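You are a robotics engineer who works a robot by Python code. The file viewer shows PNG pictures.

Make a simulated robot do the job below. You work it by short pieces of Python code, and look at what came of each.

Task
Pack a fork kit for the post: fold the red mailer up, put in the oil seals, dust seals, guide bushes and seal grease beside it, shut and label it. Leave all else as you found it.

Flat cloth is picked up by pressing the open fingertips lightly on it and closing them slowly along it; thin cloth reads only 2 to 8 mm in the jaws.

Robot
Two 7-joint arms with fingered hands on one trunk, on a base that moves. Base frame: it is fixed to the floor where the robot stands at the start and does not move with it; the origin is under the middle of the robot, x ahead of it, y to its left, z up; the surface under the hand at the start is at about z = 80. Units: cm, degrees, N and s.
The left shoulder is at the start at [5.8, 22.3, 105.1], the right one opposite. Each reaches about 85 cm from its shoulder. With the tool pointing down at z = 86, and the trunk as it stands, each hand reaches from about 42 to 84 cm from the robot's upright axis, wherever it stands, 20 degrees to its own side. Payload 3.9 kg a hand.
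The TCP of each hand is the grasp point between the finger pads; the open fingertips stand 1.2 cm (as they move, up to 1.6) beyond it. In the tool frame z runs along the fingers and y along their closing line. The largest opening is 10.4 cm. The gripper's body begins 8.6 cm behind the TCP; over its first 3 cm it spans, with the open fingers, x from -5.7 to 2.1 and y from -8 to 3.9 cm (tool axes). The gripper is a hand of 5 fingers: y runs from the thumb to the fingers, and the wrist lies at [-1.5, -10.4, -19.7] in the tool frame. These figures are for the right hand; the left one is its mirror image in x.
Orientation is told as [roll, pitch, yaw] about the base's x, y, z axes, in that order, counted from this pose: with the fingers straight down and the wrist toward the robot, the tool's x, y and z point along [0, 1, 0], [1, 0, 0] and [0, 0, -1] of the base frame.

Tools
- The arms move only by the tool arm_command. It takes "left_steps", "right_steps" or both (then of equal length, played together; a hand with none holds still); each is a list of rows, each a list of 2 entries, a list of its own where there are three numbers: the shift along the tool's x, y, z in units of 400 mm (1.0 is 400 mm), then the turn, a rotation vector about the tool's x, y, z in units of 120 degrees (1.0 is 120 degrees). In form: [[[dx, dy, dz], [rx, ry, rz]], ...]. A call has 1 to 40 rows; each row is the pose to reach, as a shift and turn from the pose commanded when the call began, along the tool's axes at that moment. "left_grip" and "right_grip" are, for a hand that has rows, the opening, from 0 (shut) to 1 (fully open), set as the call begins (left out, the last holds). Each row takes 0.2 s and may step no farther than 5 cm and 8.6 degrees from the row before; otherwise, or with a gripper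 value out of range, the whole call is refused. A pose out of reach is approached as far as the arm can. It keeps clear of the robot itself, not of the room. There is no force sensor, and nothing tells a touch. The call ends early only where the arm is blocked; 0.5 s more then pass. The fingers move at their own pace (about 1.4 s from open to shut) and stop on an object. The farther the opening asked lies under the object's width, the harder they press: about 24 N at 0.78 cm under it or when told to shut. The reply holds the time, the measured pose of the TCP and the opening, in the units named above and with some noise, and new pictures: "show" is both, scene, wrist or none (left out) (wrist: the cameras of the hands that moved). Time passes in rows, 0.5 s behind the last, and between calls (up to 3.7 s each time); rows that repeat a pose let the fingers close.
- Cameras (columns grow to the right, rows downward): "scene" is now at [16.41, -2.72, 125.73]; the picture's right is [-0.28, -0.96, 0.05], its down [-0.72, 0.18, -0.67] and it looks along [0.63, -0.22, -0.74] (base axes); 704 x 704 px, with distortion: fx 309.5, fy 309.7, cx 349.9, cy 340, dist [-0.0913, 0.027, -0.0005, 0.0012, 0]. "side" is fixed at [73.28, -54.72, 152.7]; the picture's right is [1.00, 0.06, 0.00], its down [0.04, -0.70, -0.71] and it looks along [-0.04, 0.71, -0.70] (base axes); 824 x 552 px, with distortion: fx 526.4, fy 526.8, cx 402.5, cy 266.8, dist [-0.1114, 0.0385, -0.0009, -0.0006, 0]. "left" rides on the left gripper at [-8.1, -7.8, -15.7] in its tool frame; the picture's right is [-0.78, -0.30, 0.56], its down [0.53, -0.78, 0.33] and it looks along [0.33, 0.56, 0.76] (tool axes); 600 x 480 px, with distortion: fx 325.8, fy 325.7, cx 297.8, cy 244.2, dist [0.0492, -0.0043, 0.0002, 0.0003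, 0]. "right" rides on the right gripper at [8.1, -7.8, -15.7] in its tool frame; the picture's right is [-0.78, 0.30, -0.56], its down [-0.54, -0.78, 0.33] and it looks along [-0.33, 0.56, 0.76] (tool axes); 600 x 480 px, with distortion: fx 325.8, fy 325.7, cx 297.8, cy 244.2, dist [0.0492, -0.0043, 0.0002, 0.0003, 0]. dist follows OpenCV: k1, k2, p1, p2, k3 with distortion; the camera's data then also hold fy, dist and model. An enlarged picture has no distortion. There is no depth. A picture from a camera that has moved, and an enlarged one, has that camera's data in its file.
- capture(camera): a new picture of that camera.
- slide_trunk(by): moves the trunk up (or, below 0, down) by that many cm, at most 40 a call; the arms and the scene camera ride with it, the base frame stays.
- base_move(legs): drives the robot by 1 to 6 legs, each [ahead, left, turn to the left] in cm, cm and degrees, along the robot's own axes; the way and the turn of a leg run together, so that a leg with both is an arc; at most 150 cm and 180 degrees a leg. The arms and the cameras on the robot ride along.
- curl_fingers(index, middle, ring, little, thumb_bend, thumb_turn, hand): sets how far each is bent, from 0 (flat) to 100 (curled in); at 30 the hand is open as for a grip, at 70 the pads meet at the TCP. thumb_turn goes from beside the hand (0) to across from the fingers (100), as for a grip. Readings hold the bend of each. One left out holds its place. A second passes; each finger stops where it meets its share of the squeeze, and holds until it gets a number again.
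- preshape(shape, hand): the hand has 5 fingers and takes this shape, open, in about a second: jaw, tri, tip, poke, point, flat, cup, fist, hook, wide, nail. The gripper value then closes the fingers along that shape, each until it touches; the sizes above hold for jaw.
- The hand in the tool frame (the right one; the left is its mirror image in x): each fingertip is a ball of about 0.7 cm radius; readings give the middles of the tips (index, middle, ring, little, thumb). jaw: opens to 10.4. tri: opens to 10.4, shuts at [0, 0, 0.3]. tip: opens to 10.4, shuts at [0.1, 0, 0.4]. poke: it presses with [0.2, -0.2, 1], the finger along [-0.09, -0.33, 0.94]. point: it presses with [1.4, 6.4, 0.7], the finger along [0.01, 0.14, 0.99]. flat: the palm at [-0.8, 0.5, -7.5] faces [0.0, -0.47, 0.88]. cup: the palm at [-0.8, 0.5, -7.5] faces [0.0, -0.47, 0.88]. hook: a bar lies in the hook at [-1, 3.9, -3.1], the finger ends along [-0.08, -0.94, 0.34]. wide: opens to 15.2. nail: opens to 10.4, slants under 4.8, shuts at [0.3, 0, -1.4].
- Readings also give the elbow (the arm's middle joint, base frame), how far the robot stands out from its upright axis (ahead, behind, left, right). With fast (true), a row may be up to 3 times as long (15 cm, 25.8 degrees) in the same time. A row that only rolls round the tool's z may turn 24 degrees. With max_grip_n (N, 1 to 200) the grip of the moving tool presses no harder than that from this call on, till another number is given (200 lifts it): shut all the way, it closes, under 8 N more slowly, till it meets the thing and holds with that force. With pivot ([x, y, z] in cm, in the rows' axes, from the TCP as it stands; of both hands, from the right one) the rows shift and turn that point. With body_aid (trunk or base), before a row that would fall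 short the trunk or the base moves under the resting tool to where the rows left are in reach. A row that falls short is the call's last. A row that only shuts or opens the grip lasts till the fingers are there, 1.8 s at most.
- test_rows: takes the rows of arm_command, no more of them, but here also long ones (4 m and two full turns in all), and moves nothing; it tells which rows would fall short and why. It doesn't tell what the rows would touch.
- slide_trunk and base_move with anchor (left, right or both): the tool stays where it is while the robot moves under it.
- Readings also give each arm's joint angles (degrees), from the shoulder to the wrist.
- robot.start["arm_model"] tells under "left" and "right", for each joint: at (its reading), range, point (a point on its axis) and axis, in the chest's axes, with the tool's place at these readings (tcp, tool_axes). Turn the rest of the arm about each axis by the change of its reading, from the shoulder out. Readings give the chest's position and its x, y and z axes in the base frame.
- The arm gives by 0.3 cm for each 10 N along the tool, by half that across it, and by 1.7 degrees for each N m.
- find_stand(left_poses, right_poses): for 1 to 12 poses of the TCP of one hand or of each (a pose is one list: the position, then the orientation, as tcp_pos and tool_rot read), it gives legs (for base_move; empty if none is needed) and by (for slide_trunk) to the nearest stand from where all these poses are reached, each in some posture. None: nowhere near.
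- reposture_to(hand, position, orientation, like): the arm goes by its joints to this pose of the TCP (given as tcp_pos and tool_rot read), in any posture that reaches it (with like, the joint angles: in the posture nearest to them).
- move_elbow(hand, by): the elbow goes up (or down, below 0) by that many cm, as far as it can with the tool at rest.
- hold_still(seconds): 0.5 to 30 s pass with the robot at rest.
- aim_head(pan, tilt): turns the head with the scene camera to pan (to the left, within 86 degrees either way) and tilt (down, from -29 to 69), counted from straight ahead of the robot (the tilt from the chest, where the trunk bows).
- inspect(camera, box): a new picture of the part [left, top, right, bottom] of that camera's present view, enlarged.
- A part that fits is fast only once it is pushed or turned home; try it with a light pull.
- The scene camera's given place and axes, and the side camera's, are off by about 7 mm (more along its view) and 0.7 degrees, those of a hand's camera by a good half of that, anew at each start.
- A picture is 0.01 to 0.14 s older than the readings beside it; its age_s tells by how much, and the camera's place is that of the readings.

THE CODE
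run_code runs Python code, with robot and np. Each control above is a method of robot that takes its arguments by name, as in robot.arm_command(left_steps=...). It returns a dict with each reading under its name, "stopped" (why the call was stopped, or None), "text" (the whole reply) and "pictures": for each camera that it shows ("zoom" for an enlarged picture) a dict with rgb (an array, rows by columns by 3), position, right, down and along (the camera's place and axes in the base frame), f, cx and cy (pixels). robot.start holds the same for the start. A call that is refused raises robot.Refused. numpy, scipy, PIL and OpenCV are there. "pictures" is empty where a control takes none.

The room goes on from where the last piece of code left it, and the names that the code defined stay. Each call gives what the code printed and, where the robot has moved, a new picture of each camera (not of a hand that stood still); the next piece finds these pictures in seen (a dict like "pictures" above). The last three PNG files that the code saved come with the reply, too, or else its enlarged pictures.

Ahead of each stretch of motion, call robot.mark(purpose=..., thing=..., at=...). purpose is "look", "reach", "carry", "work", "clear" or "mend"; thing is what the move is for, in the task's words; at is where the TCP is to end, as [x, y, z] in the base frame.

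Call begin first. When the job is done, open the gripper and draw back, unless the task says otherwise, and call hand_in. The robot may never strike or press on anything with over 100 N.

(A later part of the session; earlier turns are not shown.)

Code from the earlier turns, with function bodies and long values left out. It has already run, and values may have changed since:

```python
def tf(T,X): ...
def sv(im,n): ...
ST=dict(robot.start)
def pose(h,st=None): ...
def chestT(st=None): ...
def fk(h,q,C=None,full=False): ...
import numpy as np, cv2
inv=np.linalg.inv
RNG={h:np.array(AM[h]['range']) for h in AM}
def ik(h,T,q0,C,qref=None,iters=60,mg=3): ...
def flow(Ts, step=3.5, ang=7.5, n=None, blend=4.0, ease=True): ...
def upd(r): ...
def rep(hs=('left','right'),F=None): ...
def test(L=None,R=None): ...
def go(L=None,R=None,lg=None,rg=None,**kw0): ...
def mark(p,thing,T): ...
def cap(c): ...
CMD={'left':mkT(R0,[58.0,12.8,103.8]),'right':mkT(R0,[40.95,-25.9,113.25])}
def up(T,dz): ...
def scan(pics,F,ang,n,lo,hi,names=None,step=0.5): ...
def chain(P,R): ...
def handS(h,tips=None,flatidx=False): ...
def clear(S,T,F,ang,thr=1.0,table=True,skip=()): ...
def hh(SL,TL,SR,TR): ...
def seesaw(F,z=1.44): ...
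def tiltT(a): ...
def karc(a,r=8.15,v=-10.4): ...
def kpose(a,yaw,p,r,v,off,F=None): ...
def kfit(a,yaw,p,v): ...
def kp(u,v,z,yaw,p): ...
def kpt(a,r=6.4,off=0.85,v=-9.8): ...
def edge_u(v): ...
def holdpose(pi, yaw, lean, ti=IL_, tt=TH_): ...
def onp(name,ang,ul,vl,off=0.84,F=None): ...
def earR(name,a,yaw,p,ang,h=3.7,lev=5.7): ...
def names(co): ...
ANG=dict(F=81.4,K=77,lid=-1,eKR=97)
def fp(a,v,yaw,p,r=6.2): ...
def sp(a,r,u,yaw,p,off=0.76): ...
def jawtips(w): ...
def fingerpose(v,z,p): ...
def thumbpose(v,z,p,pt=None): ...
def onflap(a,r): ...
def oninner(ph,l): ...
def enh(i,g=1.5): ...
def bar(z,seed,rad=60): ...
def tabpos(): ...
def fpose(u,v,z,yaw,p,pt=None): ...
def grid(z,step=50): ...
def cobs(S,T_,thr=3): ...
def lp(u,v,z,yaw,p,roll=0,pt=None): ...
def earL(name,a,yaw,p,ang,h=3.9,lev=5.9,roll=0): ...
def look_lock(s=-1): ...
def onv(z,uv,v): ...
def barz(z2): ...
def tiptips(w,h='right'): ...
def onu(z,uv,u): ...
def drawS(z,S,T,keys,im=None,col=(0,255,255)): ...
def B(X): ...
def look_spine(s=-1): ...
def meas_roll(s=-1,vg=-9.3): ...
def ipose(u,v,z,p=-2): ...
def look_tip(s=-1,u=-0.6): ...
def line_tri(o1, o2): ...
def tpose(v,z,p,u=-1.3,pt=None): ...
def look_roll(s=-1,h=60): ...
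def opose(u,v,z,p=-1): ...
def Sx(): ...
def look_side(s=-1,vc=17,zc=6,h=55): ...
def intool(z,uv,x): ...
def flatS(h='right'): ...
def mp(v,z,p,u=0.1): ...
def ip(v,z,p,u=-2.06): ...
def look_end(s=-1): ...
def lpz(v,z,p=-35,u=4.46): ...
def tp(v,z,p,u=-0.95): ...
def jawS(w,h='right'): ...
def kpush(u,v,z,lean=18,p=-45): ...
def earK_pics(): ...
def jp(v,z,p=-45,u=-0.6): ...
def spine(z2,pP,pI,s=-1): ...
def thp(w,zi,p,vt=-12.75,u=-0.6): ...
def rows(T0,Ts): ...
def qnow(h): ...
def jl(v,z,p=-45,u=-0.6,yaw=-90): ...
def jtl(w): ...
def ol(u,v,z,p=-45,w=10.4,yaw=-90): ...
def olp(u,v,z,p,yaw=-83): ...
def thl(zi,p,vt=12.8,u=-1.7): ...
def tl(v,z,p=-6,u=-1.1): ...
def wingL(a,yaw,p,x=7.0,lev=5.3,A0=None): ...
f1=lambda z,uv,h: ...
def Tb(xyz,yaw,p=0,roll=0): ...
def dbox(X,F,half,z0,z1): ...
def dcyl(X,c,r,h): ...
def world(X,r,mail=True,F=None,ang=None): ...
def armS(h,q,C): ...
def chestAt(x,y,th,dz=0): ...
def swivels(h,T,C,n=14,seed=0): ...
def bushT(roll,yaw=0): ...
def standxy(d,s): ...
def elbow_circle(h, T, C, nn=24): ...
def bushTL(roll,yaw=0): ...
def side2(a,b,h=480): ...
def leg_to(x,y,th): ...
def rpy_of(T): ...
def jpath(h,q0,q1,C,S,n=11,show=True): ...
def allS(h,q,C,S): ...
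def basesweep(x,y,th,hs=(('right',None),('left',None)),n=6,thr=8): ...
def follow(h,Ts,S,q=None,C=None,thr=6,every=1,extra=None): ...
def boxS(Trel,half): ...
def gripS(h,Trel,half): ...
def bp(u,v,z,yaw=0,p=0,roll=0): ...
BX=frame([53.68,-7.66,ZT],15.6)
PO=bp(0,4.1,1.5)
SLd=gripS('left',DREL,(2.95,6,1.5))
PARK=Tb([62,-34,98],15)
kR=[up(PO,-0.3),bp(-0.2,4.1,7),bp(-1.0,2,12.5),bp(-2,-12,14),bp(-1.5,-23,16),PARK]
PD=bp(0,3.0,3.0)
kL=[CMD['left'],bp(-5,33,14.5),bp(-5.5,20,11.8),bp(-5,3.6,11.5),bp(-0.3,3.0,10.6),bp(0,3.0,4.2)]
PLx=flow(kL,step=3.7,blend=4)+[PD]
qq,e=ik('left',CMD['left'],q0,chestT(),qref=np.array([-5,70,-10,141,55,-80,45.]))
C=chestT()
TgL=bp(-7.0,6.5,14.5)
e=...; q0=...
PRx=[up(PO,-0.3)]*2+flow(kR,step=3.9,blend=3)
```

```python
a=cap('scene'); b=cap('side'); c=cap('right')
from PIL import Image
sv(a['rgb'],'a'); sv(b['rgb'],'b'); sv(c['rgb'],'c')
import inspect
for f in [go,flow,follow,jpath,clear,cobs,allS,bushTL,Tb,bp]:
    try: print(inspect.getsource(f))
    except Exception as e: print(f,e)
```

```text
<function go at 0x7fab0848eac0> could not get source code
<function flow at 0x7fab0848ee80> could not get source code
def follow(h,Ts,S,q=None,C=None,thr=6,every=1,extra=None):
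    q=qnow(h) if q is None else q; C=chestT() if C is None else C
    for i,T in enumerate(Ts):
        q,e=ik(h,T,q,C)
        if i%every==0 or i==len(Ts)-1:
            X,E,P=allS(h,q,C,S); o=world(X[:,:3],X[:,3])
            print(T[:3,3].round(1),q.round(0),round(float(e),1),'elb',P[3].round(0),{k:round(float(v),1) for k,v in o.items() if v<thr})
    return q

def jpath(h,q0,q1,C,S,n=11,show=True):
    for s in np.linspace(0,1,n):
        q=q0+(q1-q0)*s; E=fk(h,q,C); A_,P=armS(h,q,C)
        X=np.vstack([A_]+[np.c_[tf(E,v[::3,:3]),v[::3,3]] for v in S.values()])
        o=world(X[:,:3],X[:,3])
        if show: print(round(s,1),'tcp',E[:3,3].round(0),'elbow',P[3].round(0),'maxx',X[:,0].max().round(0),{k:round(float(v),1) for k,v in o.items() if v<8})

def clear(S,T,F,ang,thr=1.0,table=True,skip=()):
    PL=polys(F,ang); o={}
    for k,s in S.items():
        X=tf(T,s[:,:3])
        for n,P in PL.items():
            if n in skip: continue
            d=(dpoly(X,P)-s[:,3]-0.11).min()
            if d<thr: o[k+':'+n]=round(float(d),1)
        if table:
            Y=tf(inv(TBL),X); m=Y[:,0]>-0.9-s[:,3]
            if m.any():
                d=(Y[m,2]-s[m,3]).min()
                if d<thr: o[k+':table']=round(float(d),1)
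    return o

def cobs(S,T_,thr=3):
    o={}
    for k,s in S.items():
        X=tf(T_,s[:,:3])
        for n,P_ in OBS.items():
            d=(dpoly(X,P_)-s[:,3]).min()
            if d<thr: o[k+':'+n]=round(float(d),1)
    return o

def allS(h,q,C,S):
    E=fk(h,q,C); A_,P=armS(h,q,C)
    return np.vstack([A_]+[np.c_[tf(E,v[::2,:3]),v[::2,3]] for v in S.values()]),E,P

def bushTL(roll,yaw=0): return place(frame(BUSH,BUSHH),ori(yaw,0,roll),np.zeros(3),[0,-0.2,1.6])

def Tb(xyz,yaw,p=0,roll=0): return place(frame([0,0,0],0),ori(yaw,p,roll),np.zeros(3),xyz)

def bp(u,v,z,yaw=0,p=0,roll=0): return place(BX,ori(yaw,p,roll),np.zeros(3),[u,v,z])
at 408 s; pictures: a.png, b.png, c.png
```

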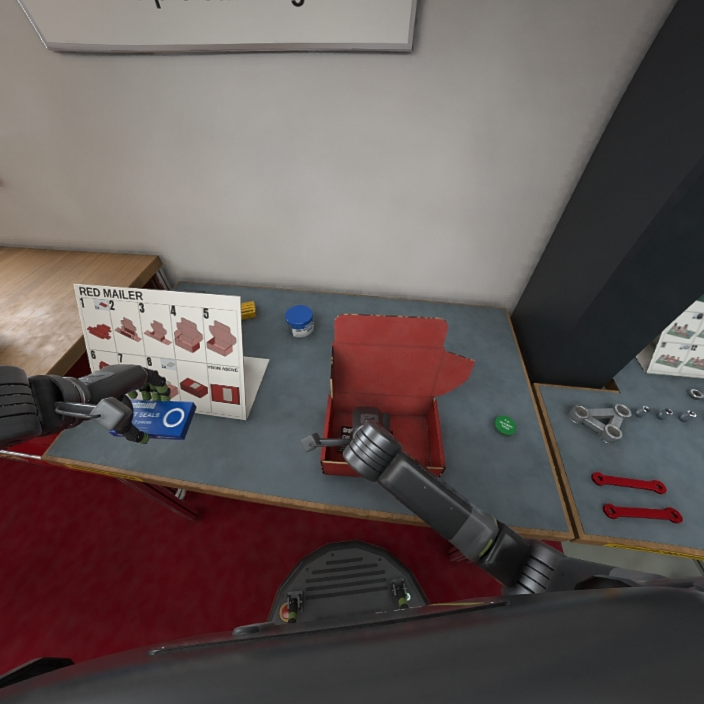

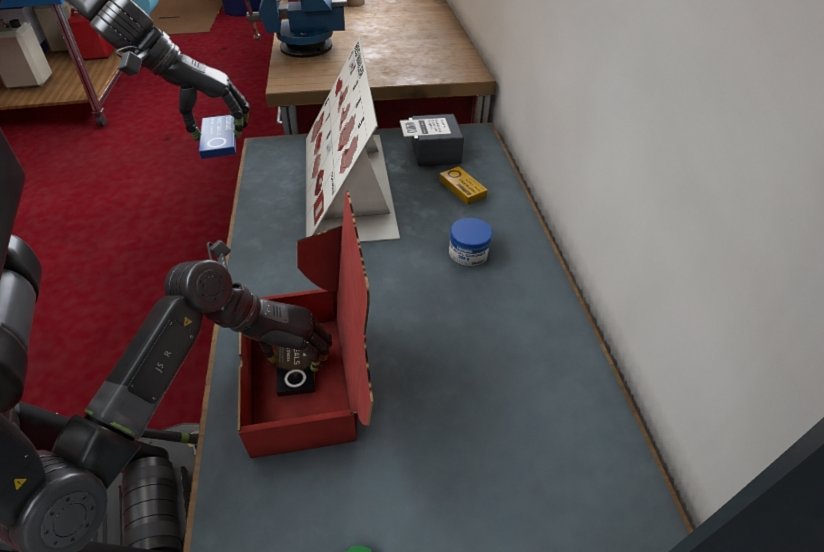

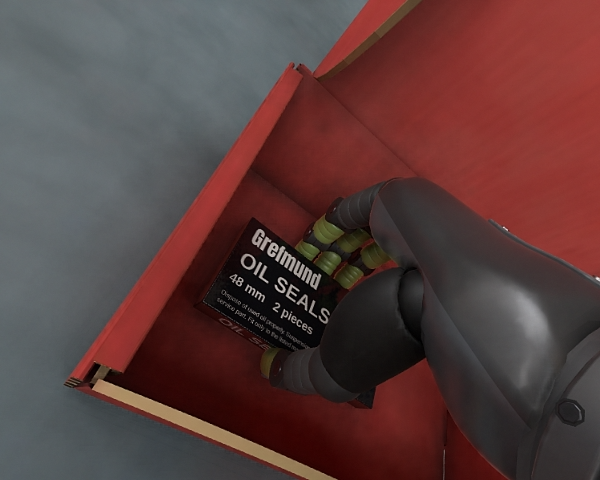

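```python
for T in PRx: print(tf(inv(BX),T[:3,3]).round(1),end=' ')
print()
mark('clear','oil seals',PARK)
r=go(None,PRx,rg=0.7)
rep()
print(qnow('right'))
```

```text
[0.  4.1 1.2] [0.  4.1 1.2] [-0.1  4.1  3.5] [-0.3  3.8  7.2] [-0.8  2.6 10.8] [-1.2 -0.5 12.8] [-1.4 -4.3 13.2] [-1.7 -8.  13.6] [ -1.9 -11.8  14. ] [ -1.8 -15.5  14.6] [ -1.7 -19.2  15.3] [ -1.2 -22.9  16.1] [  0.2 -26.2  17.4] [  0.9 -27.6  18. ] 
left tcp [ 35.07  26.18 105.04] box [-8.82 37.6  25.01] rpy [-0.3  0.1  1.2] dev [-0.05 -0.03  0.39] 0.3 deg open 5.25 jaw
   q [-24.4, 103.9, 11.0, 141.9, 51.5, -50.6, 66.5] tips(box) [[-5.45, 37.09, 24.61], [-5.4, 38.78, 24.65], [-5.37, 40.4, 24.87], [-5.91, 41.95, 26.12], [-12.27, 37.56, 24.69]]
right tcp [ 61.97 -34.21  98.16] box [  0.84 -27.8   18.13] rpy [ 0.  -0.3 -0.5] dev [-0.09 -0.19  0.16] 0.3 deg open 7.49 jaw
   q [-21.1, 50.0, 19.8, 135.1, 37.9, -79.5, 32.5] tips(box) [[5.11, -27.25, 17.71], [5.23, -28.98, 17.74], [5.26, -30.68, 18.08], [5.22, -32.06, 19.43], [-3.6, -27.75, 17.81]]
[-21.1  50.   19.8 135.1  37.9 -79.5  32.5]
at 412 s; pictures: scene, right, side
```

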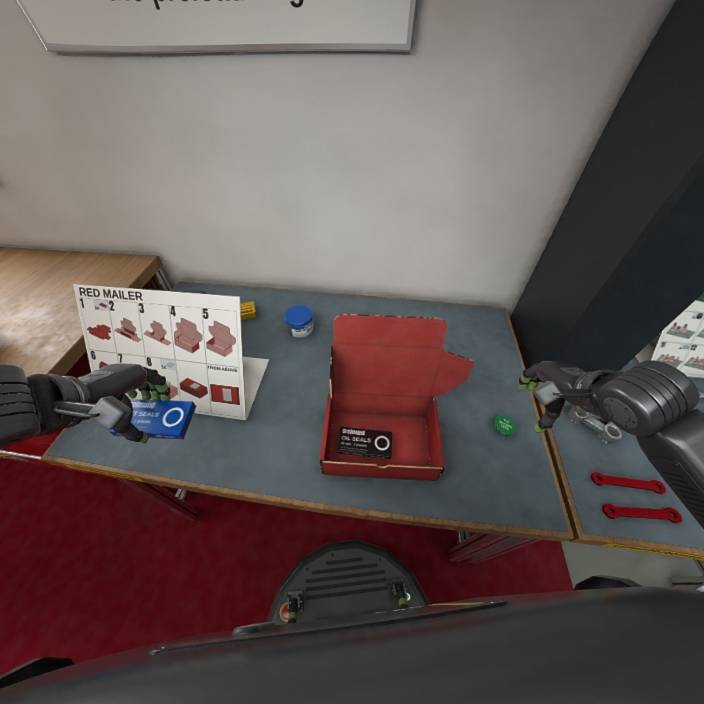

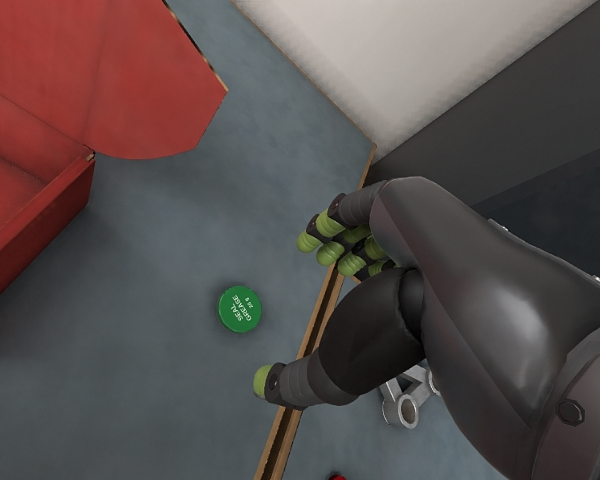

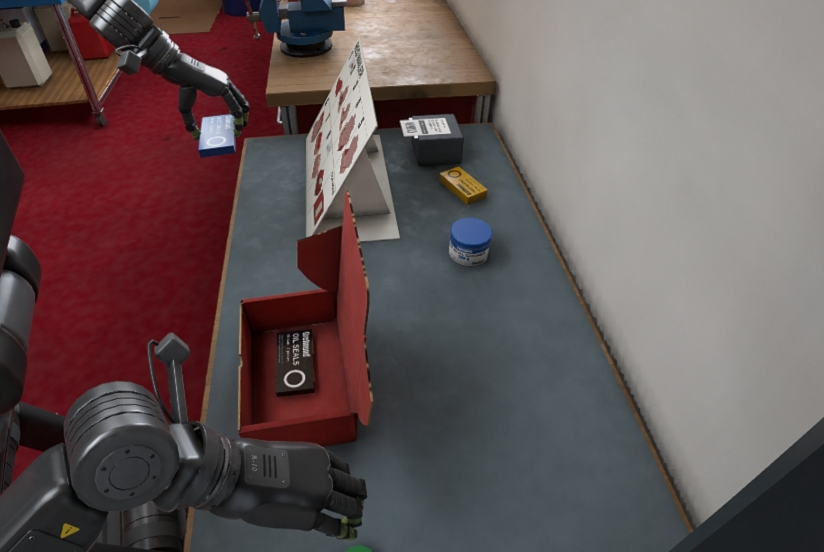

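```python
C=chestT(); q0=qnow('left')
def chk(Tt,like):
    q1,e=ik('left',Tt,np.array(like,float),C)
    print('target q',q1.round(0),round(float(e),2))
    for s in np.linspace(0,1,11):
        q=q0+(q1-q0)*s; E=fk('left',q,C)
        X,E,P=allS('left',q,C,SLd); o=world(X[:,:3],X[:,3])
        cl=clear(SLd,E,BX,ANG,thr=5,table=False)
        mn=min(cl.items(),key=lambda kv:kv[1]) if cl else None
        print(round(s,1),'tcp',E[:3,3].round(0),'box',tf(inv(BX),E[:3,3]).round(0),'elb',P[3].round(0),{k:round(float(v),1) for k,v in o.items() if v<8},mn)
    return q1
for Tt in [bp(-9,10,18),bp(-8,16,19),bp(-10,5,19)]:
    chk(Tt,[25,30,-55,125,10,-100,58]); print()
```

```text
target q [  51.   21.  -81.  136.   20. -110.   83.] 0.0
0.0 tcp [ 35.  26. 105.] box [-9. 37. 25.] elb [ -1.  38. 134.] {} None
0.1 tcp [ 33.  28. 103.] box [-10.  40.  23.] elb [ -3.  38. 130.] {} None
0.2 tcp [ 33.  28. 100.] box [-11.  40.  20.] elb [ -5.  37. 125.] {} None
0.3 tcp [33. 26. 98.] box [-11.  39.  18.] elb [ -4.  37. 120.] {} None
0.4 tcp [34. 24. 96.] box [-11.  36.  16.] elb [ -3.  36. 116.] {} None
0.5 tcp [35. 20. 95.] box [-10.  32.  15.] elb [  1.  35. 112.] {} None
0.6 tcp [37. 16. 94.] box [-10.  27.  14.] elb [  5.  34. 109.] {} None
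0.7 tcp [39. 11. 94.] box [-9. 22. 14.] elb [ 10.  33. 107.] {'mailer': 7.5} None
0.8 tcp [40.  7. 95.] box [-9. 17. 15.] elb [ 15.  31. 106.] {'mailer': 6.2} None
0.9 tcp [42.  3. 96.] box [-9. 13. 16.] elb [ 21.  29. 107.] {'mailer': 6.4} None
1.0 tcp [42. -0. 98.] box [-9. 10. 18.] elb [ 26.  26. 108.] {'mailer': 5.4} None

target q [  46.   32.  -70.  140.   22. -106.   73.] 0.0
0.0 tcp [ 35.  26. 105.] box [-9. 37. 25.] elb [ -1.  38. 134.] {} None
0.1 tcp [ 34.  28. 103.] box [-10.  39.  23.] elb [ -3.  38. 131.] {} None
0.2 tcp [ 33.  28. 101.] box [-11.  40.  21.] elb [ -4.  37. 127.] {} None
0.3 tcp [ 33.  27. 100.] box [-11.  39.  20.] elb [ -4.  37. 122.] {} None
0.4 tcp [33. 25. 98.] box [-11.  37.  18.] elb [ -3.  37. 118.] {} None
0.5 tcp [34. 23. 97.] box [-10.  34.  17.] elb [ -1.  36. 115.] {} None
0.6 tcp [36. 19. 96.] box [-10.  31.  16.] elb [  2.  35. 112.] {} None
0.7 tcp [38. 16. 96.] box [-9. 27. 16.] elb [  6.  34. 109.] {} None
0.8 tcp [39. 12. 97.] box [-9. 23. 17.] elb [ 10.  33. 108.] {} None
0.9 tcp [41.  9. 98.] box [-8. 19. 18.] elb [ 15.  32. 107.] {} None
1.0 tcp [42.  6. 99.] box [-8. 16. 19.] elb [ 20.  30. 108.] {'mailer': 7.6} None

target q [  65.   10.  -92.  132.   30. -111.  100.] 0.0
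0.0 tcp [ 35.  26. 105.] box [-9. 37. 25.] elb [ -1.  38. 134.] {} None
0.1 tcp [ 34.  28. 103.] box [-10.  39.  23.] elb [ -4.  38. 129.] {} None
0.2 tcp [ 33.  27. 100.] box [-11.  39.  20.] elb [ -5.  37. 124.] {} None
0.3 tcp [34. 25. 98.] box [-10.  36.  18.] elb [ -4.  37. 119.] {} None
0.4 tcp [35. 21. 96.] box [-10.  32.  16.] elb [ -1.  36. 114.] {} None
0.5 tcp [38. 15. 95.] box [-9. 27. 15.] elb [  4.  35. 110.] {} None
0.6 tcp [40. 10. 95.] box [-9. 21. 15.] elb [  9.  33. 108.] {} None
0.7 tcp [41.  5. 96.] box [-9. 15. 16.] elb [ 15.  31. 107.] {'mailer': 6.5} None
0.8 tcp [42.  0. 97.] box [-9. 11. 17.] elb [ 22.  29. 108.] {'mailer': 5.7} None
0.9 tcp [42. -3. 98.] box [-10.   7.  18.] elb [ 28.  26. 110.] {'mailer': 5.8} None
1.0 tcp [43. -6. 99.] box [-10.   5.  19.] elb [ 33.  23. 114.] {'mailer': 7.6} None
at 412 s; pictures: none, as the robot has not moved
```

```python
TRP=bp(-7.5,14,18.5)
q1=chk(TRP,[25,30,-55,125,10,-100,58])
path=flow([TRP,bp(-5.5,6.0,14.0),bp(-0.4,3.0,10.8),bp(0,3.0,6),PD],step=3.5,blend=3)
q=follow('left',path,SLd,q=q1)
for T in path:
    print(tf(inv(BX),T[:3,3]).round(1),clear(SLd,T,BX,ANG,thr=1.5,table=False))
```

```text
target q [  47.   28.  -72.  138.   20. -107.   74.] 0.0
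0.0 tcp [ 35.  26. 105.] box [-9. 37. 25.] elb [ -1.  38. 134.] {} None
0.1 tcp [ 34.  28. 103.] box [-10.  40.  23.] elb [ -3.  38. 130.] {} None
0.2 tcp [ 33.  28. 101.] box [-10.  40.  21.] elb [ -4.  37. 126.] {} None
0.3 tcp [33. 27. 99.] box [-11.  39.  19.] elb [ -4.  37. 122.] {} None
0.4 tcp [33. 25. 97.] box [-11.  37.  17.] elb [ -3.  36. 118.] {} None
0.5 tcp [35. 22. 96.] box [-10.  34.  16.] elb [ -1.  36. 114.] {} None
0.6 tcp [37. 19. 95.] box [-9. 30. 15.] elb [  3.  35. 111.] {} None
0.7 tcp [38. 15. 95.] box [-9. 26. 15.] elb [  7.  34. 108.] {} None
0.8 tcp [40. 11. 96.] box [-8. 22. 16.] elb [ 12.  32. 107.] {} None
0.9 tcp [42.  7. 97.] box [-8. 18. 17.] elb [ 17.  31. 107.] {'mailer': 6.9} None
1.0 tcp [43.  4. 99.] box [-7. 14. 18.] elb [ 22.  29. 107.] {'mailer': 5.7} None
[43.6  2.3 97.6] [  59.   27.  -86.  135.   25. -102.   87.] 0.0 elb [ 26.  30. 112.] {'mailer': 4.2}
[45.  -0.2 96. ] [ 67.  22. -96. 130.  28. -98.  96.] 0.0 elb [ 29.  28. 115.] {'mailer': 2.5}
[46.6 -2.6 94.4] [  71.   16. -102.  124.   29.  -94.  101.] 0.0 elb [ 32.  26. 117.] {'mailer': 2.1}
[49.1 -4.  92.7] [  72.   12. -104.  117.   30.  -90.  102.] 0.0 elb [ 34.  24. 117.] {'mailer': 1.4}
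[51.7 -4.7 90.9] [  71.    9. -104.  109.   29.  -86.  100.] 0.0 elb [ 34.  23. 116.] {'mailer': 1.5}
[52.7 -4.8 87.8] [  66.    8. -104.  104.   25.  -83.   98.] 0.0 elb [ 33.  22. 114.] {'mailer': 1.8}
[52.9 -4.8 84.5] [  61.    8. -104.  100.   21.  -80.   96.] 0.0 elb [ 32.  22. 111.] {'table': 3.0, 'mailer': 1.7}
[52.9 -4.8 83. ] [  58.    9. -103.   98.   18.  -79.   94.] 0.0 elb [ 31.  21. 110.] {'table': 1.5, 'mailer': 1.5}
[-7.1 12.3 17.6] {}
[-6.4  9.5 16. ] {}
[-5.4  6.8 14.4] {}
[-3.4  4.8 12.7] {'f3:wL': 1.3}
[-1.1  3.4 10.8] {'f3:wL': 1.4}
[-0.1  3.   7.8] {}
[0.  3.  4.5] {}
[-0.  3.  3.] {'f1:K': 1.4, 'item:base': 1.3}
at 412 s; pictures: none, as the robot has not moved
```

```python
mark('carry','dust seals',PD)
r=robot.reposture_to(hand='left',position=[float(x) for x in TRP[:3,3]],orientation=[float(x) for x in rpy_of(TRP)],like=[float(x) for x in q1])
upd(r); print(r['stopped'])
CMD['left']=pose('left'); rep(('left',))
```

```text
Traceback (most recent call last):
  File "code273", line 2, in <module>
    r=robot.reposture_to(hand='left',position=[float(x) for x in TRP[:3,3]],orientation=[float(x) for x in rpy_of(TRP)],like=[float(x) for x in q1])
Refused: it found no way there; nothing moved
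at 412 s; pictures: scene, side
```

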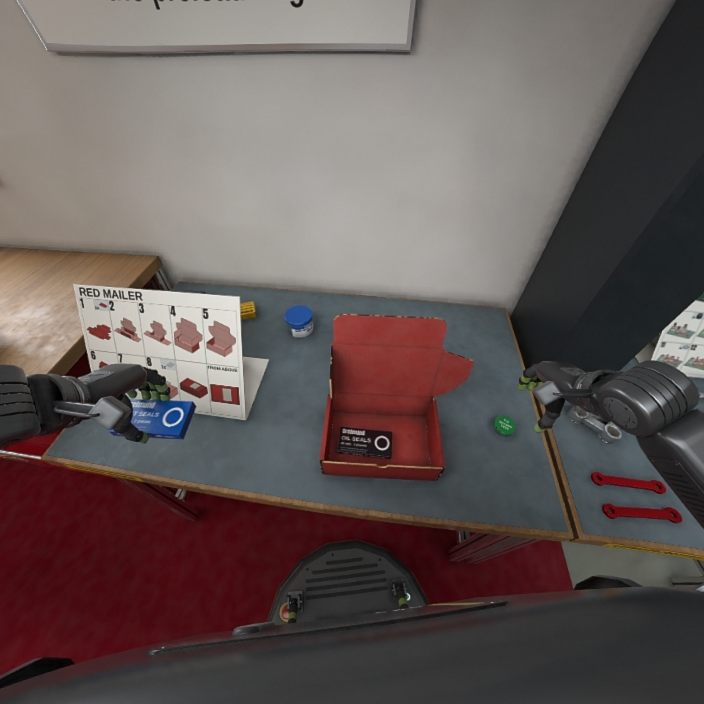

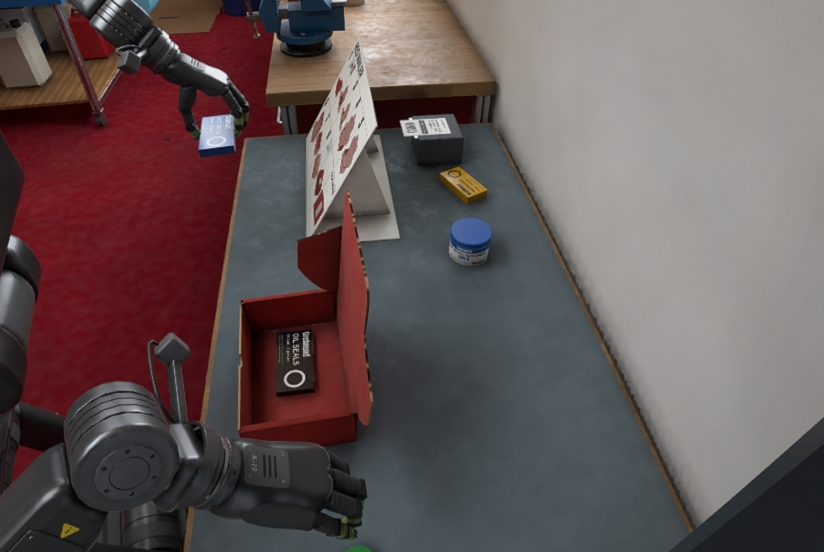

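```python
print(RNG)
print(rpy_of(TRP),TRP[:3,3])
for Tt in [TRP,bp(-3,4,14),bp(-0.4,3,10.8),PD]:
    p=flow([CMD['left'],Tt],step=4.5)
    try:
        print(test(p,None))
    except Exception as e: print(e)
```

```text
{'left': array([[ -66.,  170.],
       [ -23.,  147.],
       [-147.,  147.],
       [   2.,  144.],
       [-164.,  164.],
       [-115.,  115.],
       [-172.,  172.]]), 'right': array([[ -66.,  170.],
       [ -23.,  147.],
       [-147.,  147.],
       [   2.,  144.],
       [-164.,  164.],
       [-115.,  115.],
       [-172.,  172.]])}
[0.0, 0.0, 15.6] [42.69  3.81 98.53]
left hand would fall short: row 2, 3, 4, 5, 6, 7 (row 2: joint 4 at its end (1 is at the shoulder); short by 3.1 cm and 0.0 degrees; another posture of the arm reaches the last pose; with body_aid the robot looks for a place from which the rows are in reach)
left fingertips at the last pose, as now bent (base frame): [[46.1, 4.1, 98.3], [45.7, 5.8, 98.3], [45.3, 7.3, 98.6], [44.4, 8.7, 99.9], [39.3, 2.8, 98.4]]
{'stopped': None, 'text': 'left hand would fall short: row 2, 3, 4, 5, 6, 7 (row 2: joint 4 at its end (1 is at the shoulder); short by 3.1 cm and 0.0 degrees; another posture of the arm reaches the last pose; with body_aid the robot looks for a place from which the rows are in reach)\nleft fingertips at the last pose, as now bent (base frame): [[46.1, 4.1, 98.3], [45.7, 5.8, 98.3], [45.3, 7.3, 98.6], [44.4, 8.7, 99.9], [39.3, 2.8, 98.4]]', 'left hand would fall short': 'row 2, 3, 4, 5, 6, 7 (row 2: joint 4 at its end (1 is at the shoulder); short by 3.1 cm and 0.0 degrees; another posture of the arm reaches the last pose; with body_aid the robot looks for a place from which the rows are in reach)', 'left fingertips at the last pose, as now bent (base frame)': [[46.1, 4.1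, 98.3], [45.7, 5.8, 98.3], [45.3, 7.3, 98.6], [44.4, 8.7, 99.9], [39.3, 2.8, 98.4]], 'pictures': {}}
left hand would fall short: row 5, 6, 7, 8, 9 (row 5: joint 1, 2 at its end (1 is at the shoulder); short by 3.5 cm and 0.0 degrees; another posture of the arm reaches the last pose; with body_aid the robot looks for a place from which the rows are in reach)
left fingertips at the last pose, as now bent (base frame): [[53.1, -4.3, 93.8], [52.8, -2.6, 93.8], [52.3, -1.1, 94.1], [51.4, 0.3, 95.4], [46.3, -5.6, 93.9]]
{'stopped': None, 'text': 'left hand would fall short: row 5, 6, 7, 8, 9 (row 5: joint 1, 2 at its end (1 is at the shoulder); short by 3.5 cm and 0.0 degrees; another posture of the arm reaches the last pose; with body_aid the robot looks for a place from which the rows are in reach)\nleft fingertips at the last pose, as now bent (base frame): [[53.1, -4.3, 93.8], [52.8, -2.6, 93.8], [52.3, -1.1, 94.1], [51.4, 0.3, 95.4], [46.3, -5.6, 93.9]]', 'left hand would fall short': 'row 5, 6, 7, 8, 9 (row 5: joint 1, 2 at its end (1 is at the shoulder); short by 3.5 cm and 0.0 degrees; another posture of the arm reaches the last pose; with body_aid the robot looks for a place from which the rows are in reach)', 'left fingertips at the last pose, as now bent (base frame)': [[53.1, -4.3, 93.8], [52.8, -2.6, 93.8], [52.3, -1.1, 94.1], [51.4, 0.3, 95.4], [46.3, -5.6, 93.9]], 'pictures': {}}
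left hand would fall short: row 5, 6, 7, 8, 9, 10 (row 5: joint 1, 2 at its end (1 is at the shoulder); short by 2.7 cm and 0.0 degrees; another posture of the arm reaches the last pose; with body_aid the robot looks for a place from which the rows are in reach)
left fingertips at the last pose, as now bent (base frame): [[55.9, -4.5, 90.6], [55.6, -2.9, 90.6], [55.1, -1.3, 90.9], [54.2, 0.1, 92.2], [49.1, -5.8, 90.7]]
{'stopped': None, 'text': 'left hand would fall short: row 5, 6, 7, 8, 9, 10 (row 5: joint 1, 2 at its end (1 is at the shoulder); short by 2.7 cm and 0.0 degrees; another posture of the arm reaches the last pose; with body_aid the robot looks for a place from which the rows are in reach)\nleft fingertips at the last pose, as now bent (base frame): [[55.9, -4.5, 90.6], [55.6, -2.9, 90.6], [55.1, -1.3, 90.9], [54.2, 0.1, 92.2], [49.1, -5.8, 90.7]]', 'left hand would fall short': 'row 5, 6, 7, 8, 9, 10 (row 5: joint 1, 2 at its end (1 is at the shoulder); short by 2.7 cm and 0.0 degrees; another posture of the arm reaches the last pose; with body_aid the robot looks for a place from which the rows are in reach)', 'left fingertips at the last pose, as now bent (base frame)': [[55.9, -4.5, 90.6], [55.6, -2.9, 90.6], [55.1, -1.3, 90.9], [54.2, 0.1, 92.2], [49.1, -5.8, 90.7]], 'pictures': {}}
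left hand would fall short: row 5, 6, 7, 8, 9, 10, 11 (row 5: joint 1, 2 at its end (1 is at the shoulder); short by 3.2 cm and 0.0 degrees; another posture of the arm reaches the last pose; with body_aid the robot looks for a place from which the rows are in reach)
left fingertips at the last pose, as now bent (base frame): [[56.3, -4.4, 82.8], [55.9, -2.7, 82.8], [55.5, -1.2, 83.1], [54.6, 0.2, 84.4], [49.5, -5.7, 82.9]]
{'stopped': None, 'text': 'left hand would fall short: row 5, 6, 7, 8, 9, 10, 11 (row 5: joint 1, 2 at its end (1 is at the shoulder); short by 3.2 cm and 0.0 degrees; another posture of the arm reaches the last pose; with body_aid the robot looks for a place from which the rows are in reach)\nleft fingertips at the last pose, as now bent (base frame): [[56.3, -4.4, 82.8], [55.9, -2.7, 82.8], [55.5, -1.2, 83.1], [54.6, 0.2, 84.4], [49.5, -5.7, 82.9]]', 'left hand would fall short': 'row 5, 6, 7, 8, 9, 10, 11 (row 5: joint 1, 2 at its end (1 is at the shoulder); short by 3.2 cm and 0.0 degrees; another posture of the arm reaches the last pose; with body_aid the robot looks for a place from which the rows are in reach)', 'left fingertips at the last pose, as now bent (base frame)': [[56.3, -4.4, 82.8], [55.9, -2.7, 82.8], [55.5, -1.2, 83.1], [54.6, 0.2, 84.4], [49.5, -5.7, 82.9]], 'pictures': {}}
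at 412 s; pictures: scene, side
```

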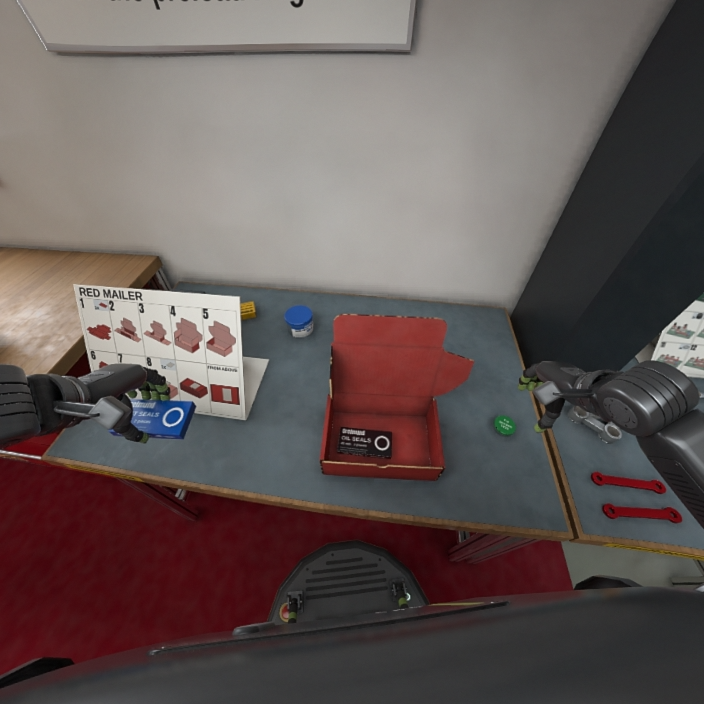

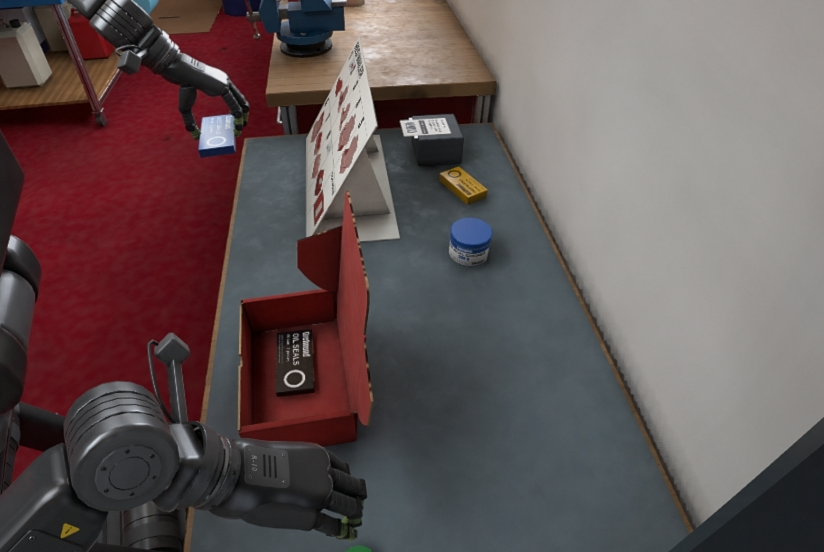

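```python
import io,contextlib
def tq(L=None,R=None):
    with contextlib.redirect_stdout(io.StringIO()):
        r=test(L,R)
    return r['text'].split('\n')[0][:230]
c0=CMD['left']
print(c0[:3,3])
for via in [[Tb([35,24,92],15.6)],[Tb([36,22,88],15.6)],[Tb([39,20,92],15.6)],[Tb([33,30,90],15.6)],[Tb([38,22,94],0)],[Tb([38,22,94],-20)],[Tb([38,22,94],40)],[Tb([40,20,96],15.6,-20)],[Tb([40,20,96],15.6,0,20)],[Tb([40,20,96],15.6,0,-20)]]:
    p=flow([c0]+via+[bp(-6.5,7,12.5),bp(-0.4,2.8,10.8),PD],step=4.0)
    print(via[0][:3,3],np.round(rpy_of(via[0])),len(p),tq(p))
```

```text
[ 35.11  26.22 104.65]
[35. 24. 92.] [ 0.  0. 16.] 15 left hand would fall short: row 6, 7, 8, 9, 10, 11, 12, 13, 14, 15 (row 6: joint 1, 2 at its end (1 is at the shoulder); short by 3.9 cm and 0.0 degrees; another posture of the arm reaches the last pose; with body_aid the robot lo
[36. 22. 88.] [ 0.  0. 16.] 16 left hand would fall short: row 5, 6, 7, 8, 9, 10, 11, 12, 13, 14, 15, 16 (row 5: joint 1, 2 at its end (1 is at the shoulder); short by 1.7 cm and 0.0 degrees; another posture of the arm reaches the last pose; with body_aid the r
[39. 20. 92.] [ 0.  0. 16.] 14 left hand would fall short: row 5, 6, 7, 8, 9, 10, 11, 12, 13, 14 (row 5: joint 1, 2 at its end (1 is at the shoulder); short by 2.3 cm and 0.0 degrees; another posture of the arm reaches the last pose; with body_aid the robot loo
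[33. 30. 90.] [ 0.  0. 16.] 17 left hand would fall short: row 7, 8, 9, 10, 11, 12, 13, 14, 15, 16, 17 (row 7: joint 1, 2 at its end (1 is at the shoulder); short by 2.0 cm and 0.0 degrees; another posture of the arm reaches the last pose; with body_aid the rob
[38. 22. 94.] [0. 0. 0.] 14 left hand would fall short: row 6, 7, 8, 9, 10, 11, 12, 13, 14 (row 6: joint 1, 2 at its end (1 is at the shoulder); short by 3.3 cm and 2.0 degrees; another posture of the arm reaches the last pose; with body_aid the robot looks 
[38. 22. 94.] [  0.   0. -20.] 16 left hand would fall short: row 8, 9, 10, 11, 12, 13, 14, 15, 16 (row 8: joint 1, 2 at its end (1 is at the shoulder); short by 2.0 cm and 3.0 degrees; another posture of the arm reaches the last pose; with body_aid the robot look
[38. 22. 94.] [ 0.  0. 40.] 14 left hand would fall short: row 4, 5, 6, 7, 8, 9, 10, 11, 12, 13, 14 (row 4: joint 1, 2 at its end (1 is at the shoulder); short by 0.5 cm and 0.0 degrees; another posture of the arm reaches the last pose; with body_aid the robot 
[40. 20. 96.] [  0. -20.  16.] 14 left hand would fall short: row 2, 3, 4, 5, 6, 7, 8, 9, 10, 11, 12, 13, 14 (row 2: joint 4 at its end (1 is at the shoulder); short by 2.4 cm and 4.0 degrees; another posture of the arm reaches the last pose; with body_aid the rob
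[40. 20. 96.] [20.  0. 16.] 14 left hand would fall short: row 4, 5, 6, 7, 8, 9, 10, 11, 12, 13, 14 (row 4: joint 1, 2 at its end (1 is at the shoulder); short by 2.1 cm and 1.0 degrees; another posture of the arm reaches the last pose; with body_aid the robot 
[40. 20. 96.] [-20.   0.  16.] 14 left hand would fall short: row 6, 7, 8, 9, 10, 11, 12, 13, 14 (row 6: joint 1, 2 at its end (1 is at the shoulder); short by 1.6 cm and 1.0 degrees; another posture of the arm reaches the last pose; with body_aid the robot looks
at 412 s; pictures: scene, side
```

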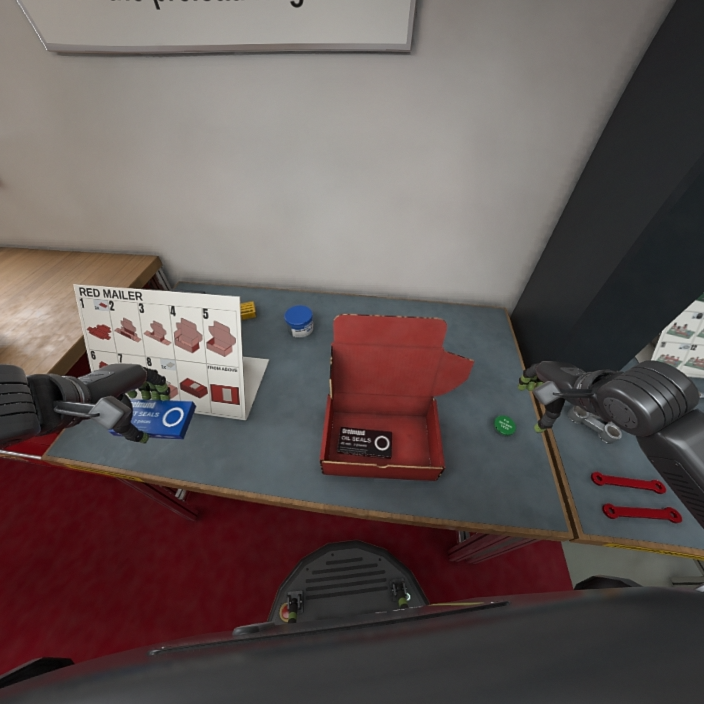

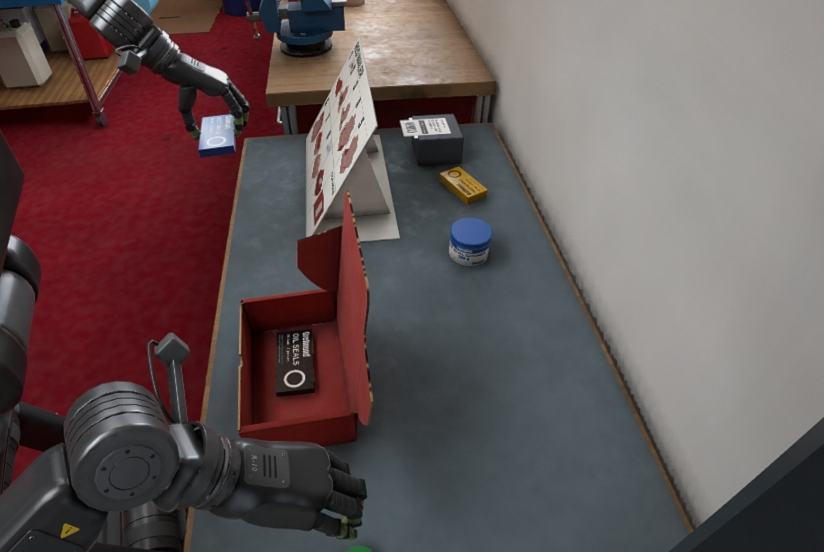

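```python
def nullwalk(h,T,q,C,sign,n=30,st=4.0):
    out=[]
    prev=None
    for i in range(n):
        # numeric jacobian
        E0=fk(h,q,C); J=np.zeros((6,7))
        for j in range(7):
            dq=q.copy(); dq[j]+=0.1; E=fk(h,dq,C)
            J[:3,j]=(E[:3,3]-E0[:3,3])/0.1
            dR=E[:3,:3]@E0[:3,:3].T
            J[3:,j]=np.array([dR[2,1]-dR[1,2],dR[0,2]-dR[2,0],dR[1,0]-dR[0,1]])/2/0.1*30
        nv=np.linalg.svd(J)[2][-1]
        if prev is None:
            e0=armS(h,q,C)[1][3]; e1=armS(h,q+nv,C)[1][3]
            if (e1[2]-e0[2])*sign<0: nv=-nv
        elif nv@prev<0: nv=-nv
        prev=nv
        q=q+nv*st
        q,e=ik(h,T,q,C,qref=q.copy())
        out.append((q.copy(),e,armS(h,q,C)[1][3]))
    return out
o=nullwalk('left',pose('left'),qnow('left'),C,-1,n=16,st=8)
for q,e,el in o: print(q.round(0),round(float(e),2),el.round(0))
print(armS('left',qnow('left'),C)[1].round(0))
```

```text
[-27. 102.  16. 141.  54. -53.  63.] 0.14 [ -1.  38. 133.]
[-30. 100.  19. 141.  55. -54.  62.] 0.14 [ -2.  38. 132.]
[-32.  99.  21. 141.  55. -55.  61.] 0.14 [ -2.  38. 131.]
[-33.  99.  23. 141.  55. -55.  61.] 0.14 [ -2.  38. 131.]
[-33.  99.  24. 141.  55. -56.  60.] 0.14 [ -2.  38. 131.]
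[-34.  98.  24. 141.  55. -56.  60.] 0.14 [ -2.  38. 131.]
[-34.  98.  24. 141.  55. -56.  60.] 0.14 [ -2.  38. 131.]
[-34.  98.  24. 141.  55. -56.  60.] 0.14 [ -2.  38. 131.]
[-34.  98.  25. 141.  55. -56.  60.] 0.14 [ -2.  38. 131.]
[-34.  98.  25. 141.  55. -56.  60.] 0.14 [ -2.  38. 131.]
[-34.  98.  25. 141.  55. -56.  60.] 0.14 [ -2.  38. 131.]
[-34.  98.  25. 141.  55. -56.  60.] 0.14 [ -2.  38. 131.]
[-34.  98.  25. 141.  55. -56.  60.] 0.14 [ -2.  38. 131.]
[-34.  98.  25. 141.  55. -56.  60.] 0.14 [ -2.  38. 131.]
[-34.  98.  25. 141.  55. -56.  60.] 0.14 [ -2.  38. 131.]
[-34.  98.  25. 141.  55. -56.  60.] 0.14 [ -2.  38. 131.]
[[ 11.   1. 127.]
 [  8.   7. 127.]
 [  5.  16. 130.]
 [ -1.  38. 134.]
 [  8.  35. 131.]
 [ 24.  25. 124.]
 [ 28.  25. 120.]]
at 412 s; pictures: none, as the robot has not moved
```

```python
def nullwalk(h,T,q,C,sign,n=30,st=4.0):
    out=[];prev=None
    def jac(q):
        E0=fk(h,q,C); J=np.zeros((6,7))
        for j in range(7):
            dq=q.copy(); dq[j]+=0.1; E=fk(h,dq,C)
            J[:3,j]=(E[:3,3]-E0[:3,3])/0.1
            dR=E[:3,:3]@E0[:3,:3].T
            J[3:,j]=np.array([dR[2,1]-dR[1,2],dR[0,2]-dR[2,0],dR[1,0]-dR[0,1]])/2/0.1*30
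        return E0,J
    for i in range(n):
        E0,J=jac(q)
        nv=np.linalg.svd(J)[2][-1]
        if prev is None:
            e0=armS(h,q,C)[1][3]; e1=armS(h,q+nv,C)[1][3]
            if (e1[2]-e0[2])*sign<0: nv=-nv
        elif nv@prev<0: nv=-nv
        prev=nv; q=q+nv*st
        for k in range(4):
            E0,J=jac(q); dR=T[:3,:3]@E0[:3,:3].T
            er=np.r_[T[:3,3]-E0[:3,3],np.array([dR[2,1]-dR[1,2],dR[0,2]-dR[2,0],dR[1,0]-dR[0,1]])/2*30]
            q=q+np.linalg.pinv(J)@er
        out.append((q.copy(),np.linalg.norm(er),armS(h,q,C)[1][3]))
    return out
for sg in (-1,1):
    o=nullwalk('left',pose('left'),qnow('left'),C,sg,n=22,st=12)
    for q,e,el in o: print(q.round(0),round(float(e),2),el.round(0))
    print()
```

```text
[-29. 100.  19. 141.  54. -54.  62.] 0.0 [ -2.  38. 132.]
[-36.  98.  27. 141.  55. -57.  60.] 0.0 [ -2.  38. 130.]
[-44.  96.  36. 141.  55. -58.  59.] 0.0 [ -2.  38. 129.]
[-52.  95.  44. 141.  55. -59.  58.] 0.0 [ -2.  38. 129.]
[-61.  94.  53. 141.  55. -60.  57.] 0.0 [ -2.  38. 128.]
[-69.  94.  61. 141.  55. -61.  57.] 0.0 [ -2.  38. 128.]
[-77.  94.  70. 141.  55. -61.  56.] 0.0 [ -2.  38. 128.]
[-86.  94.  79. 141.  55. -62.  56.] 0.0 [ -2.  38. 127.]
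[-94.  94.  87. 141.  55. -62.  56.] 0.0 [ -2.  38. 127.]
[-102.   94.   96.  141.   55.  -63.   55.] 0.0 [ -2.  38. 127.]
[-111.   94.  104.  141.   55.  -63.   55.] 0.0 [ -2.  38. 126.]
[-119.   94.  113.  141.   55.  -64.   54.] 0.0 [ -3.  38. 126.]
[-127.   94.  122.  141.   55.  -64.   54.] 0.0 [ -3.  38. 126.]
[-136.   95.  130.  141.   55.  -65.   53.] 0.0 [ -3.  38. 125.]
[-144.   95.  139.  141.   55.  -66.   53.] 0.0 [ -3.  38. 125.]
[-152.   96.  148.  141.   55.  -67.   52.] 0.0 [ -3.  38. 124.]
[-160.   98.  156.  141.   55.  -69.   50.] 0.0 [ -3.  38. 123.]
[-166.  102.  164.  141.   55.  -72.   48.] 0.0 [ -3.  37. 121.]
[-171.  107.  171.  141.   55.  -77.   45.] 0.0 [ -2.  37. 118.]
[-173.  114.  176.  141.   54.  -83.   40.] 0.0 [ -2.  36. 114.]
[-173.  121.  180.  141.   52.  -89.   36.] 0.0 [ -1.  34. 111.]
[-173.  129.  184.  141.   50.  -95.   30.] 0.0 [  1.  32. 107.]

[-21. 111.   6. 141.  51. -45.  71.] 0.0 [  0.  37. 138.]
[-20. 117.   2. 141.  48. -40.  78.] 0.0 [  2.  36. 141.]
[-20. 123.  -1. 141.  44. -35.  85.] 0.0 [  3.  35. 143.]
[-20. 128.  -3. 141.  38. -32.  93.] 0.0 [  5.  34. 146.]
[-21. 133.  -5. 141.  32. -29. 102.] 0.0 [  6.  33. 148.]
[-21. 138.  -7. 141.  26. -26. 110.] 0.0 [  8.  32. 149.]
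[-22. 141.  -8. 141.  19. -25. 119.] 0.0 [  9.  31. 150.]
[-23. 145.  -9. 141.  12. -24. 128.] 0.0 [ 10.  29. 151.]
[-23. 148. -11. 141.   4. -23. 137.] 0.0 [ 12.  28. 152.]
[-24. 151. -12. 141.  -3. -23. 146.] 0.0 [ 13.  27. 153.]
[-25. 154. -13. 141. -10. -24. 155.] 0.0 [ 14.  26. 153.]
[-26. 158. -14. 141. -17. -25. 163.] 0.0 [ 16.  25. 154.]
[-27. 161. -15. 141. -24. -26. 172.] 0.0 [ 17.  23. 154.]
[-28. 165. -17. 141. -31. -28. 181.] 0.0 [ 19.  22. 154.]
[-29. 170. -19. 141. -37. -31. 189.] 0.0 [ 21.  20. 154.]
[-31. 175. -21. 141. -42. -34. 197.] 0.0 [ 23.  18. 154.]
[-34. 180. -24. 141. -47. -39. 205.] 0.0 [ 25.  16. 154.]
[-36. 186. -27. 141. -51. -44. 212.] 0.0 [ 28.  13. 153.]
[-40. 192. -31. 141. -53. -50. 218.] 0.0 [ 30.  11. 151.]
[-44. 198. -35. 141. -54. -56. 224.] 0.0 [ 32.   8. 149.]
[-48. 204. -40. 141. -55. -62. 229.] 0.0 [ 34.   6. 146.]
[-54. 209. -46. 141. -55. -69. 234.] 0.0 [ 36.   4. 144.]
at 412 s; pictures: none, as the robot has not moved
```

```python
res=[]
for u in (-10,-7,-4):
  for v in (6,12,18,24):
    for z in (12,15,18):
      for yaw in (0,-20):
        Tt=bp(u,v,z,yaw)
        q1,e=ik('left',Tt,np.array([25,35,-55,125,10,-95,60.]),C)
        if e>0.1: continue
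        mg=np.minimum(q1-RNG['left'][:,0],RNG['left'][:,1]-q1).min()
        mn=99; zmin=999
        for s in np.linspace(0,1,9):
            q=q0+(q1-q0)*s
            X,E,P=allS('left',q,C,SLd); o=world(X[:,:3],X[:,3]); mn=min(mn,min(o.values())); zmin=min(zmin,E[2,3])
        res.append((u,v,z,yaw,round(float(mg)),round(float(mn),1),round(float(Tt[2,3]-zmin),1),q1.round(0)))
for r_ in res:
    if r_[4]>=10 and r_[5]>2.5: print(r_)
```

```text
(-10, 6, 15, -20, 11, 2.8, 3.8, array([ 36.,  19., -73., 133.,  13., -98.,  55.]))
(-7, 6, 15, -20, 16, 2.8, 3.6, array([ 38.,  19., -71., 128.,  16., -95.,  52.]))
(-7, 6, 18, -20, 14, 2.6, 4.4, array([ 45.,  18., -72., 130.,  21., -98.,  57.]))
(-7, 12, 15, 0, 10, 3.7, 3.3, array([  35.,   23.,  -69.,  132.,    9., -105.,   66.]))
(-7, 12, 15, -20, 11, 3.0, 2.1, array([ 35.,  30., -65., 133.,  20., -90.,  48.]))
(-7, 18, 12, 0, 10, 2.7, 1.0, array([ 26.,  35., -61., 134.,   9., -93.,  60.]))
(-7, 18, 12, -20, 11, 2.6, 0.3, array([ 28.,  42., -59., 133.,  22., -78.,  43.]))
(-7, 24, 12, -20, 11, 6.4, 0.0, array([ 25.,  53., -54., 133.,  29., -68.,  39.]))
(-4, 18, 12, 0, 16, 2.7, 1.0, array([ 29.,  33., -60., 128.,  12., -91.,  58.]))
(-4, 18, 12, -20, 16, 2.6, 0.3, array([ 31.,  39., -58., 128.,  25., -76.,  40.]))
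(-4, 18, 15, 0, 13, 4.1, 1.7, array([ 35.,  33., -60., 131.,  16., -95.,  60.]))
(-4, 18, 15, -20, 13, 5.2, 0.7, array([ 34.,  39., -56., 131.,  29., -81.,  41.]))
(-4, 18, 18, 0, 10, 4.1, 2.3, array([ 42.,  34., -62., 134.,  22., -99.,  64.]))
(-4, 18, 18, -20, 11, 5.5, 1.5, array([ 38.,  39., -55., 133.,  33., -85.,  42.]))
(-4, 24, 12, 0, 14, 6.9, 0.1, array([ 26.,  44., -53., 130.,  18., -83.,  55.]))
(-4, 24, 12, -20, 16, 6.4, 0.0, array([ 28.,  50., -53., 128.,  32., -68.,  35.]))
(-4, 24, 15, 0, 11, 8.6, 0.5, array([ 30.,  44., -53., 133.,  22., -87.,  56.]))
(-4, 24, 15, -20, 13, 8.2, 0.0, array([ 31.,  50., -50., 131.,  36., -73.,  35.]))
(-4, 24, 18, -20, 11, 9.2, 0.4, array([ 34.,  50., -48., 133.,  40., -77.,  35.]))
at 412 s; pictures: none, as the robot has not moved
```

```python
TRP=bp(-5.5,20,14.5)
q1=chk(TRP,[28,36,-58,130,15,-93,58])
mark('carry','dust seals',PD)
try:
    r=robot.reposture_to(hand='left',position=[float(x) for x in TRP[:3,3]],orientation=[float(x) for x in rpy_of(TRP)],like=[float(x) for x in q1])
    upd(r); print(r['stopped'])
    CMD['left']=pose('left'); rep(('left',))
except robot.Refused as e: print('refused',e)
```

```text
target q [ 33.  39. -60. 134.  17. -93.  61.] 0.0
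0.0 tcp [ 35.  26. 105.] box [-9. 37. 25.] elb [ -1.  38. 134.] {} None
0.1 tcp [ 34.  28. 103.] box [-9. 40. 23.] elb [ -3.  38. 131.] {} None
0.2 tcp [ 33.  29. 101.] box [-10.  41.  21.] elb [ -4.  38. 127.] {} None
0.3 tcp [ 33.  29. 100.] box [-10.  41.  20.] elb [ -5.  37. 124.] {} None
0.4 tcp [33. 28. 98.] box [-10.  40.  18.] elb [ -4.  37. 120.] {} None
0.5 tcp [34. 26. 96.] box [-10.  38.  16.] elb [ -3.  36. 116.] {} None
0.6 tcp [36. 24. 95.] box [-9. 35. 15.] elb [ -1.  35. 113.] {} None
0.7 tcp [37. 21. 94.] box [-8. 32. 14.] elb [  2.  34. 110.] {} None
0.8 tcp [39. 17. 93.] box [-7. 28. 13.] elb [  6.  33. 108.] {} None
0.9 tcp [41. 14. 94.] box [-6. 24. 14.] elb [  9.  32. 106.] {'mailer': 7.8} None
1.0 tcp [43. 10. 95.] box [-5. 20. 14.] elb [ 14.  31. 106.] {'mailer': 5.7} None
None
left tcp [42.92 10.12 94.54] box [-5.58 20.02 14.51] rpy [ 0.1 -0.2  0. ] dev [0. 0. 0.] 0.0 deg open 5.25 jaw
   q [30.3, 38.1, -58.5, 134.5, 15.3, -92.5, 59.4] tips(box) [[-2.22, 19.44, 14.12], [-2.14, 21.16, 14.13], [-2.12, 22.67, 14.58], [-2.59, 24.3, 15.67], [-9.03, 20.06, 14.17]]
at 416 s; pictures: scene, left, side
```

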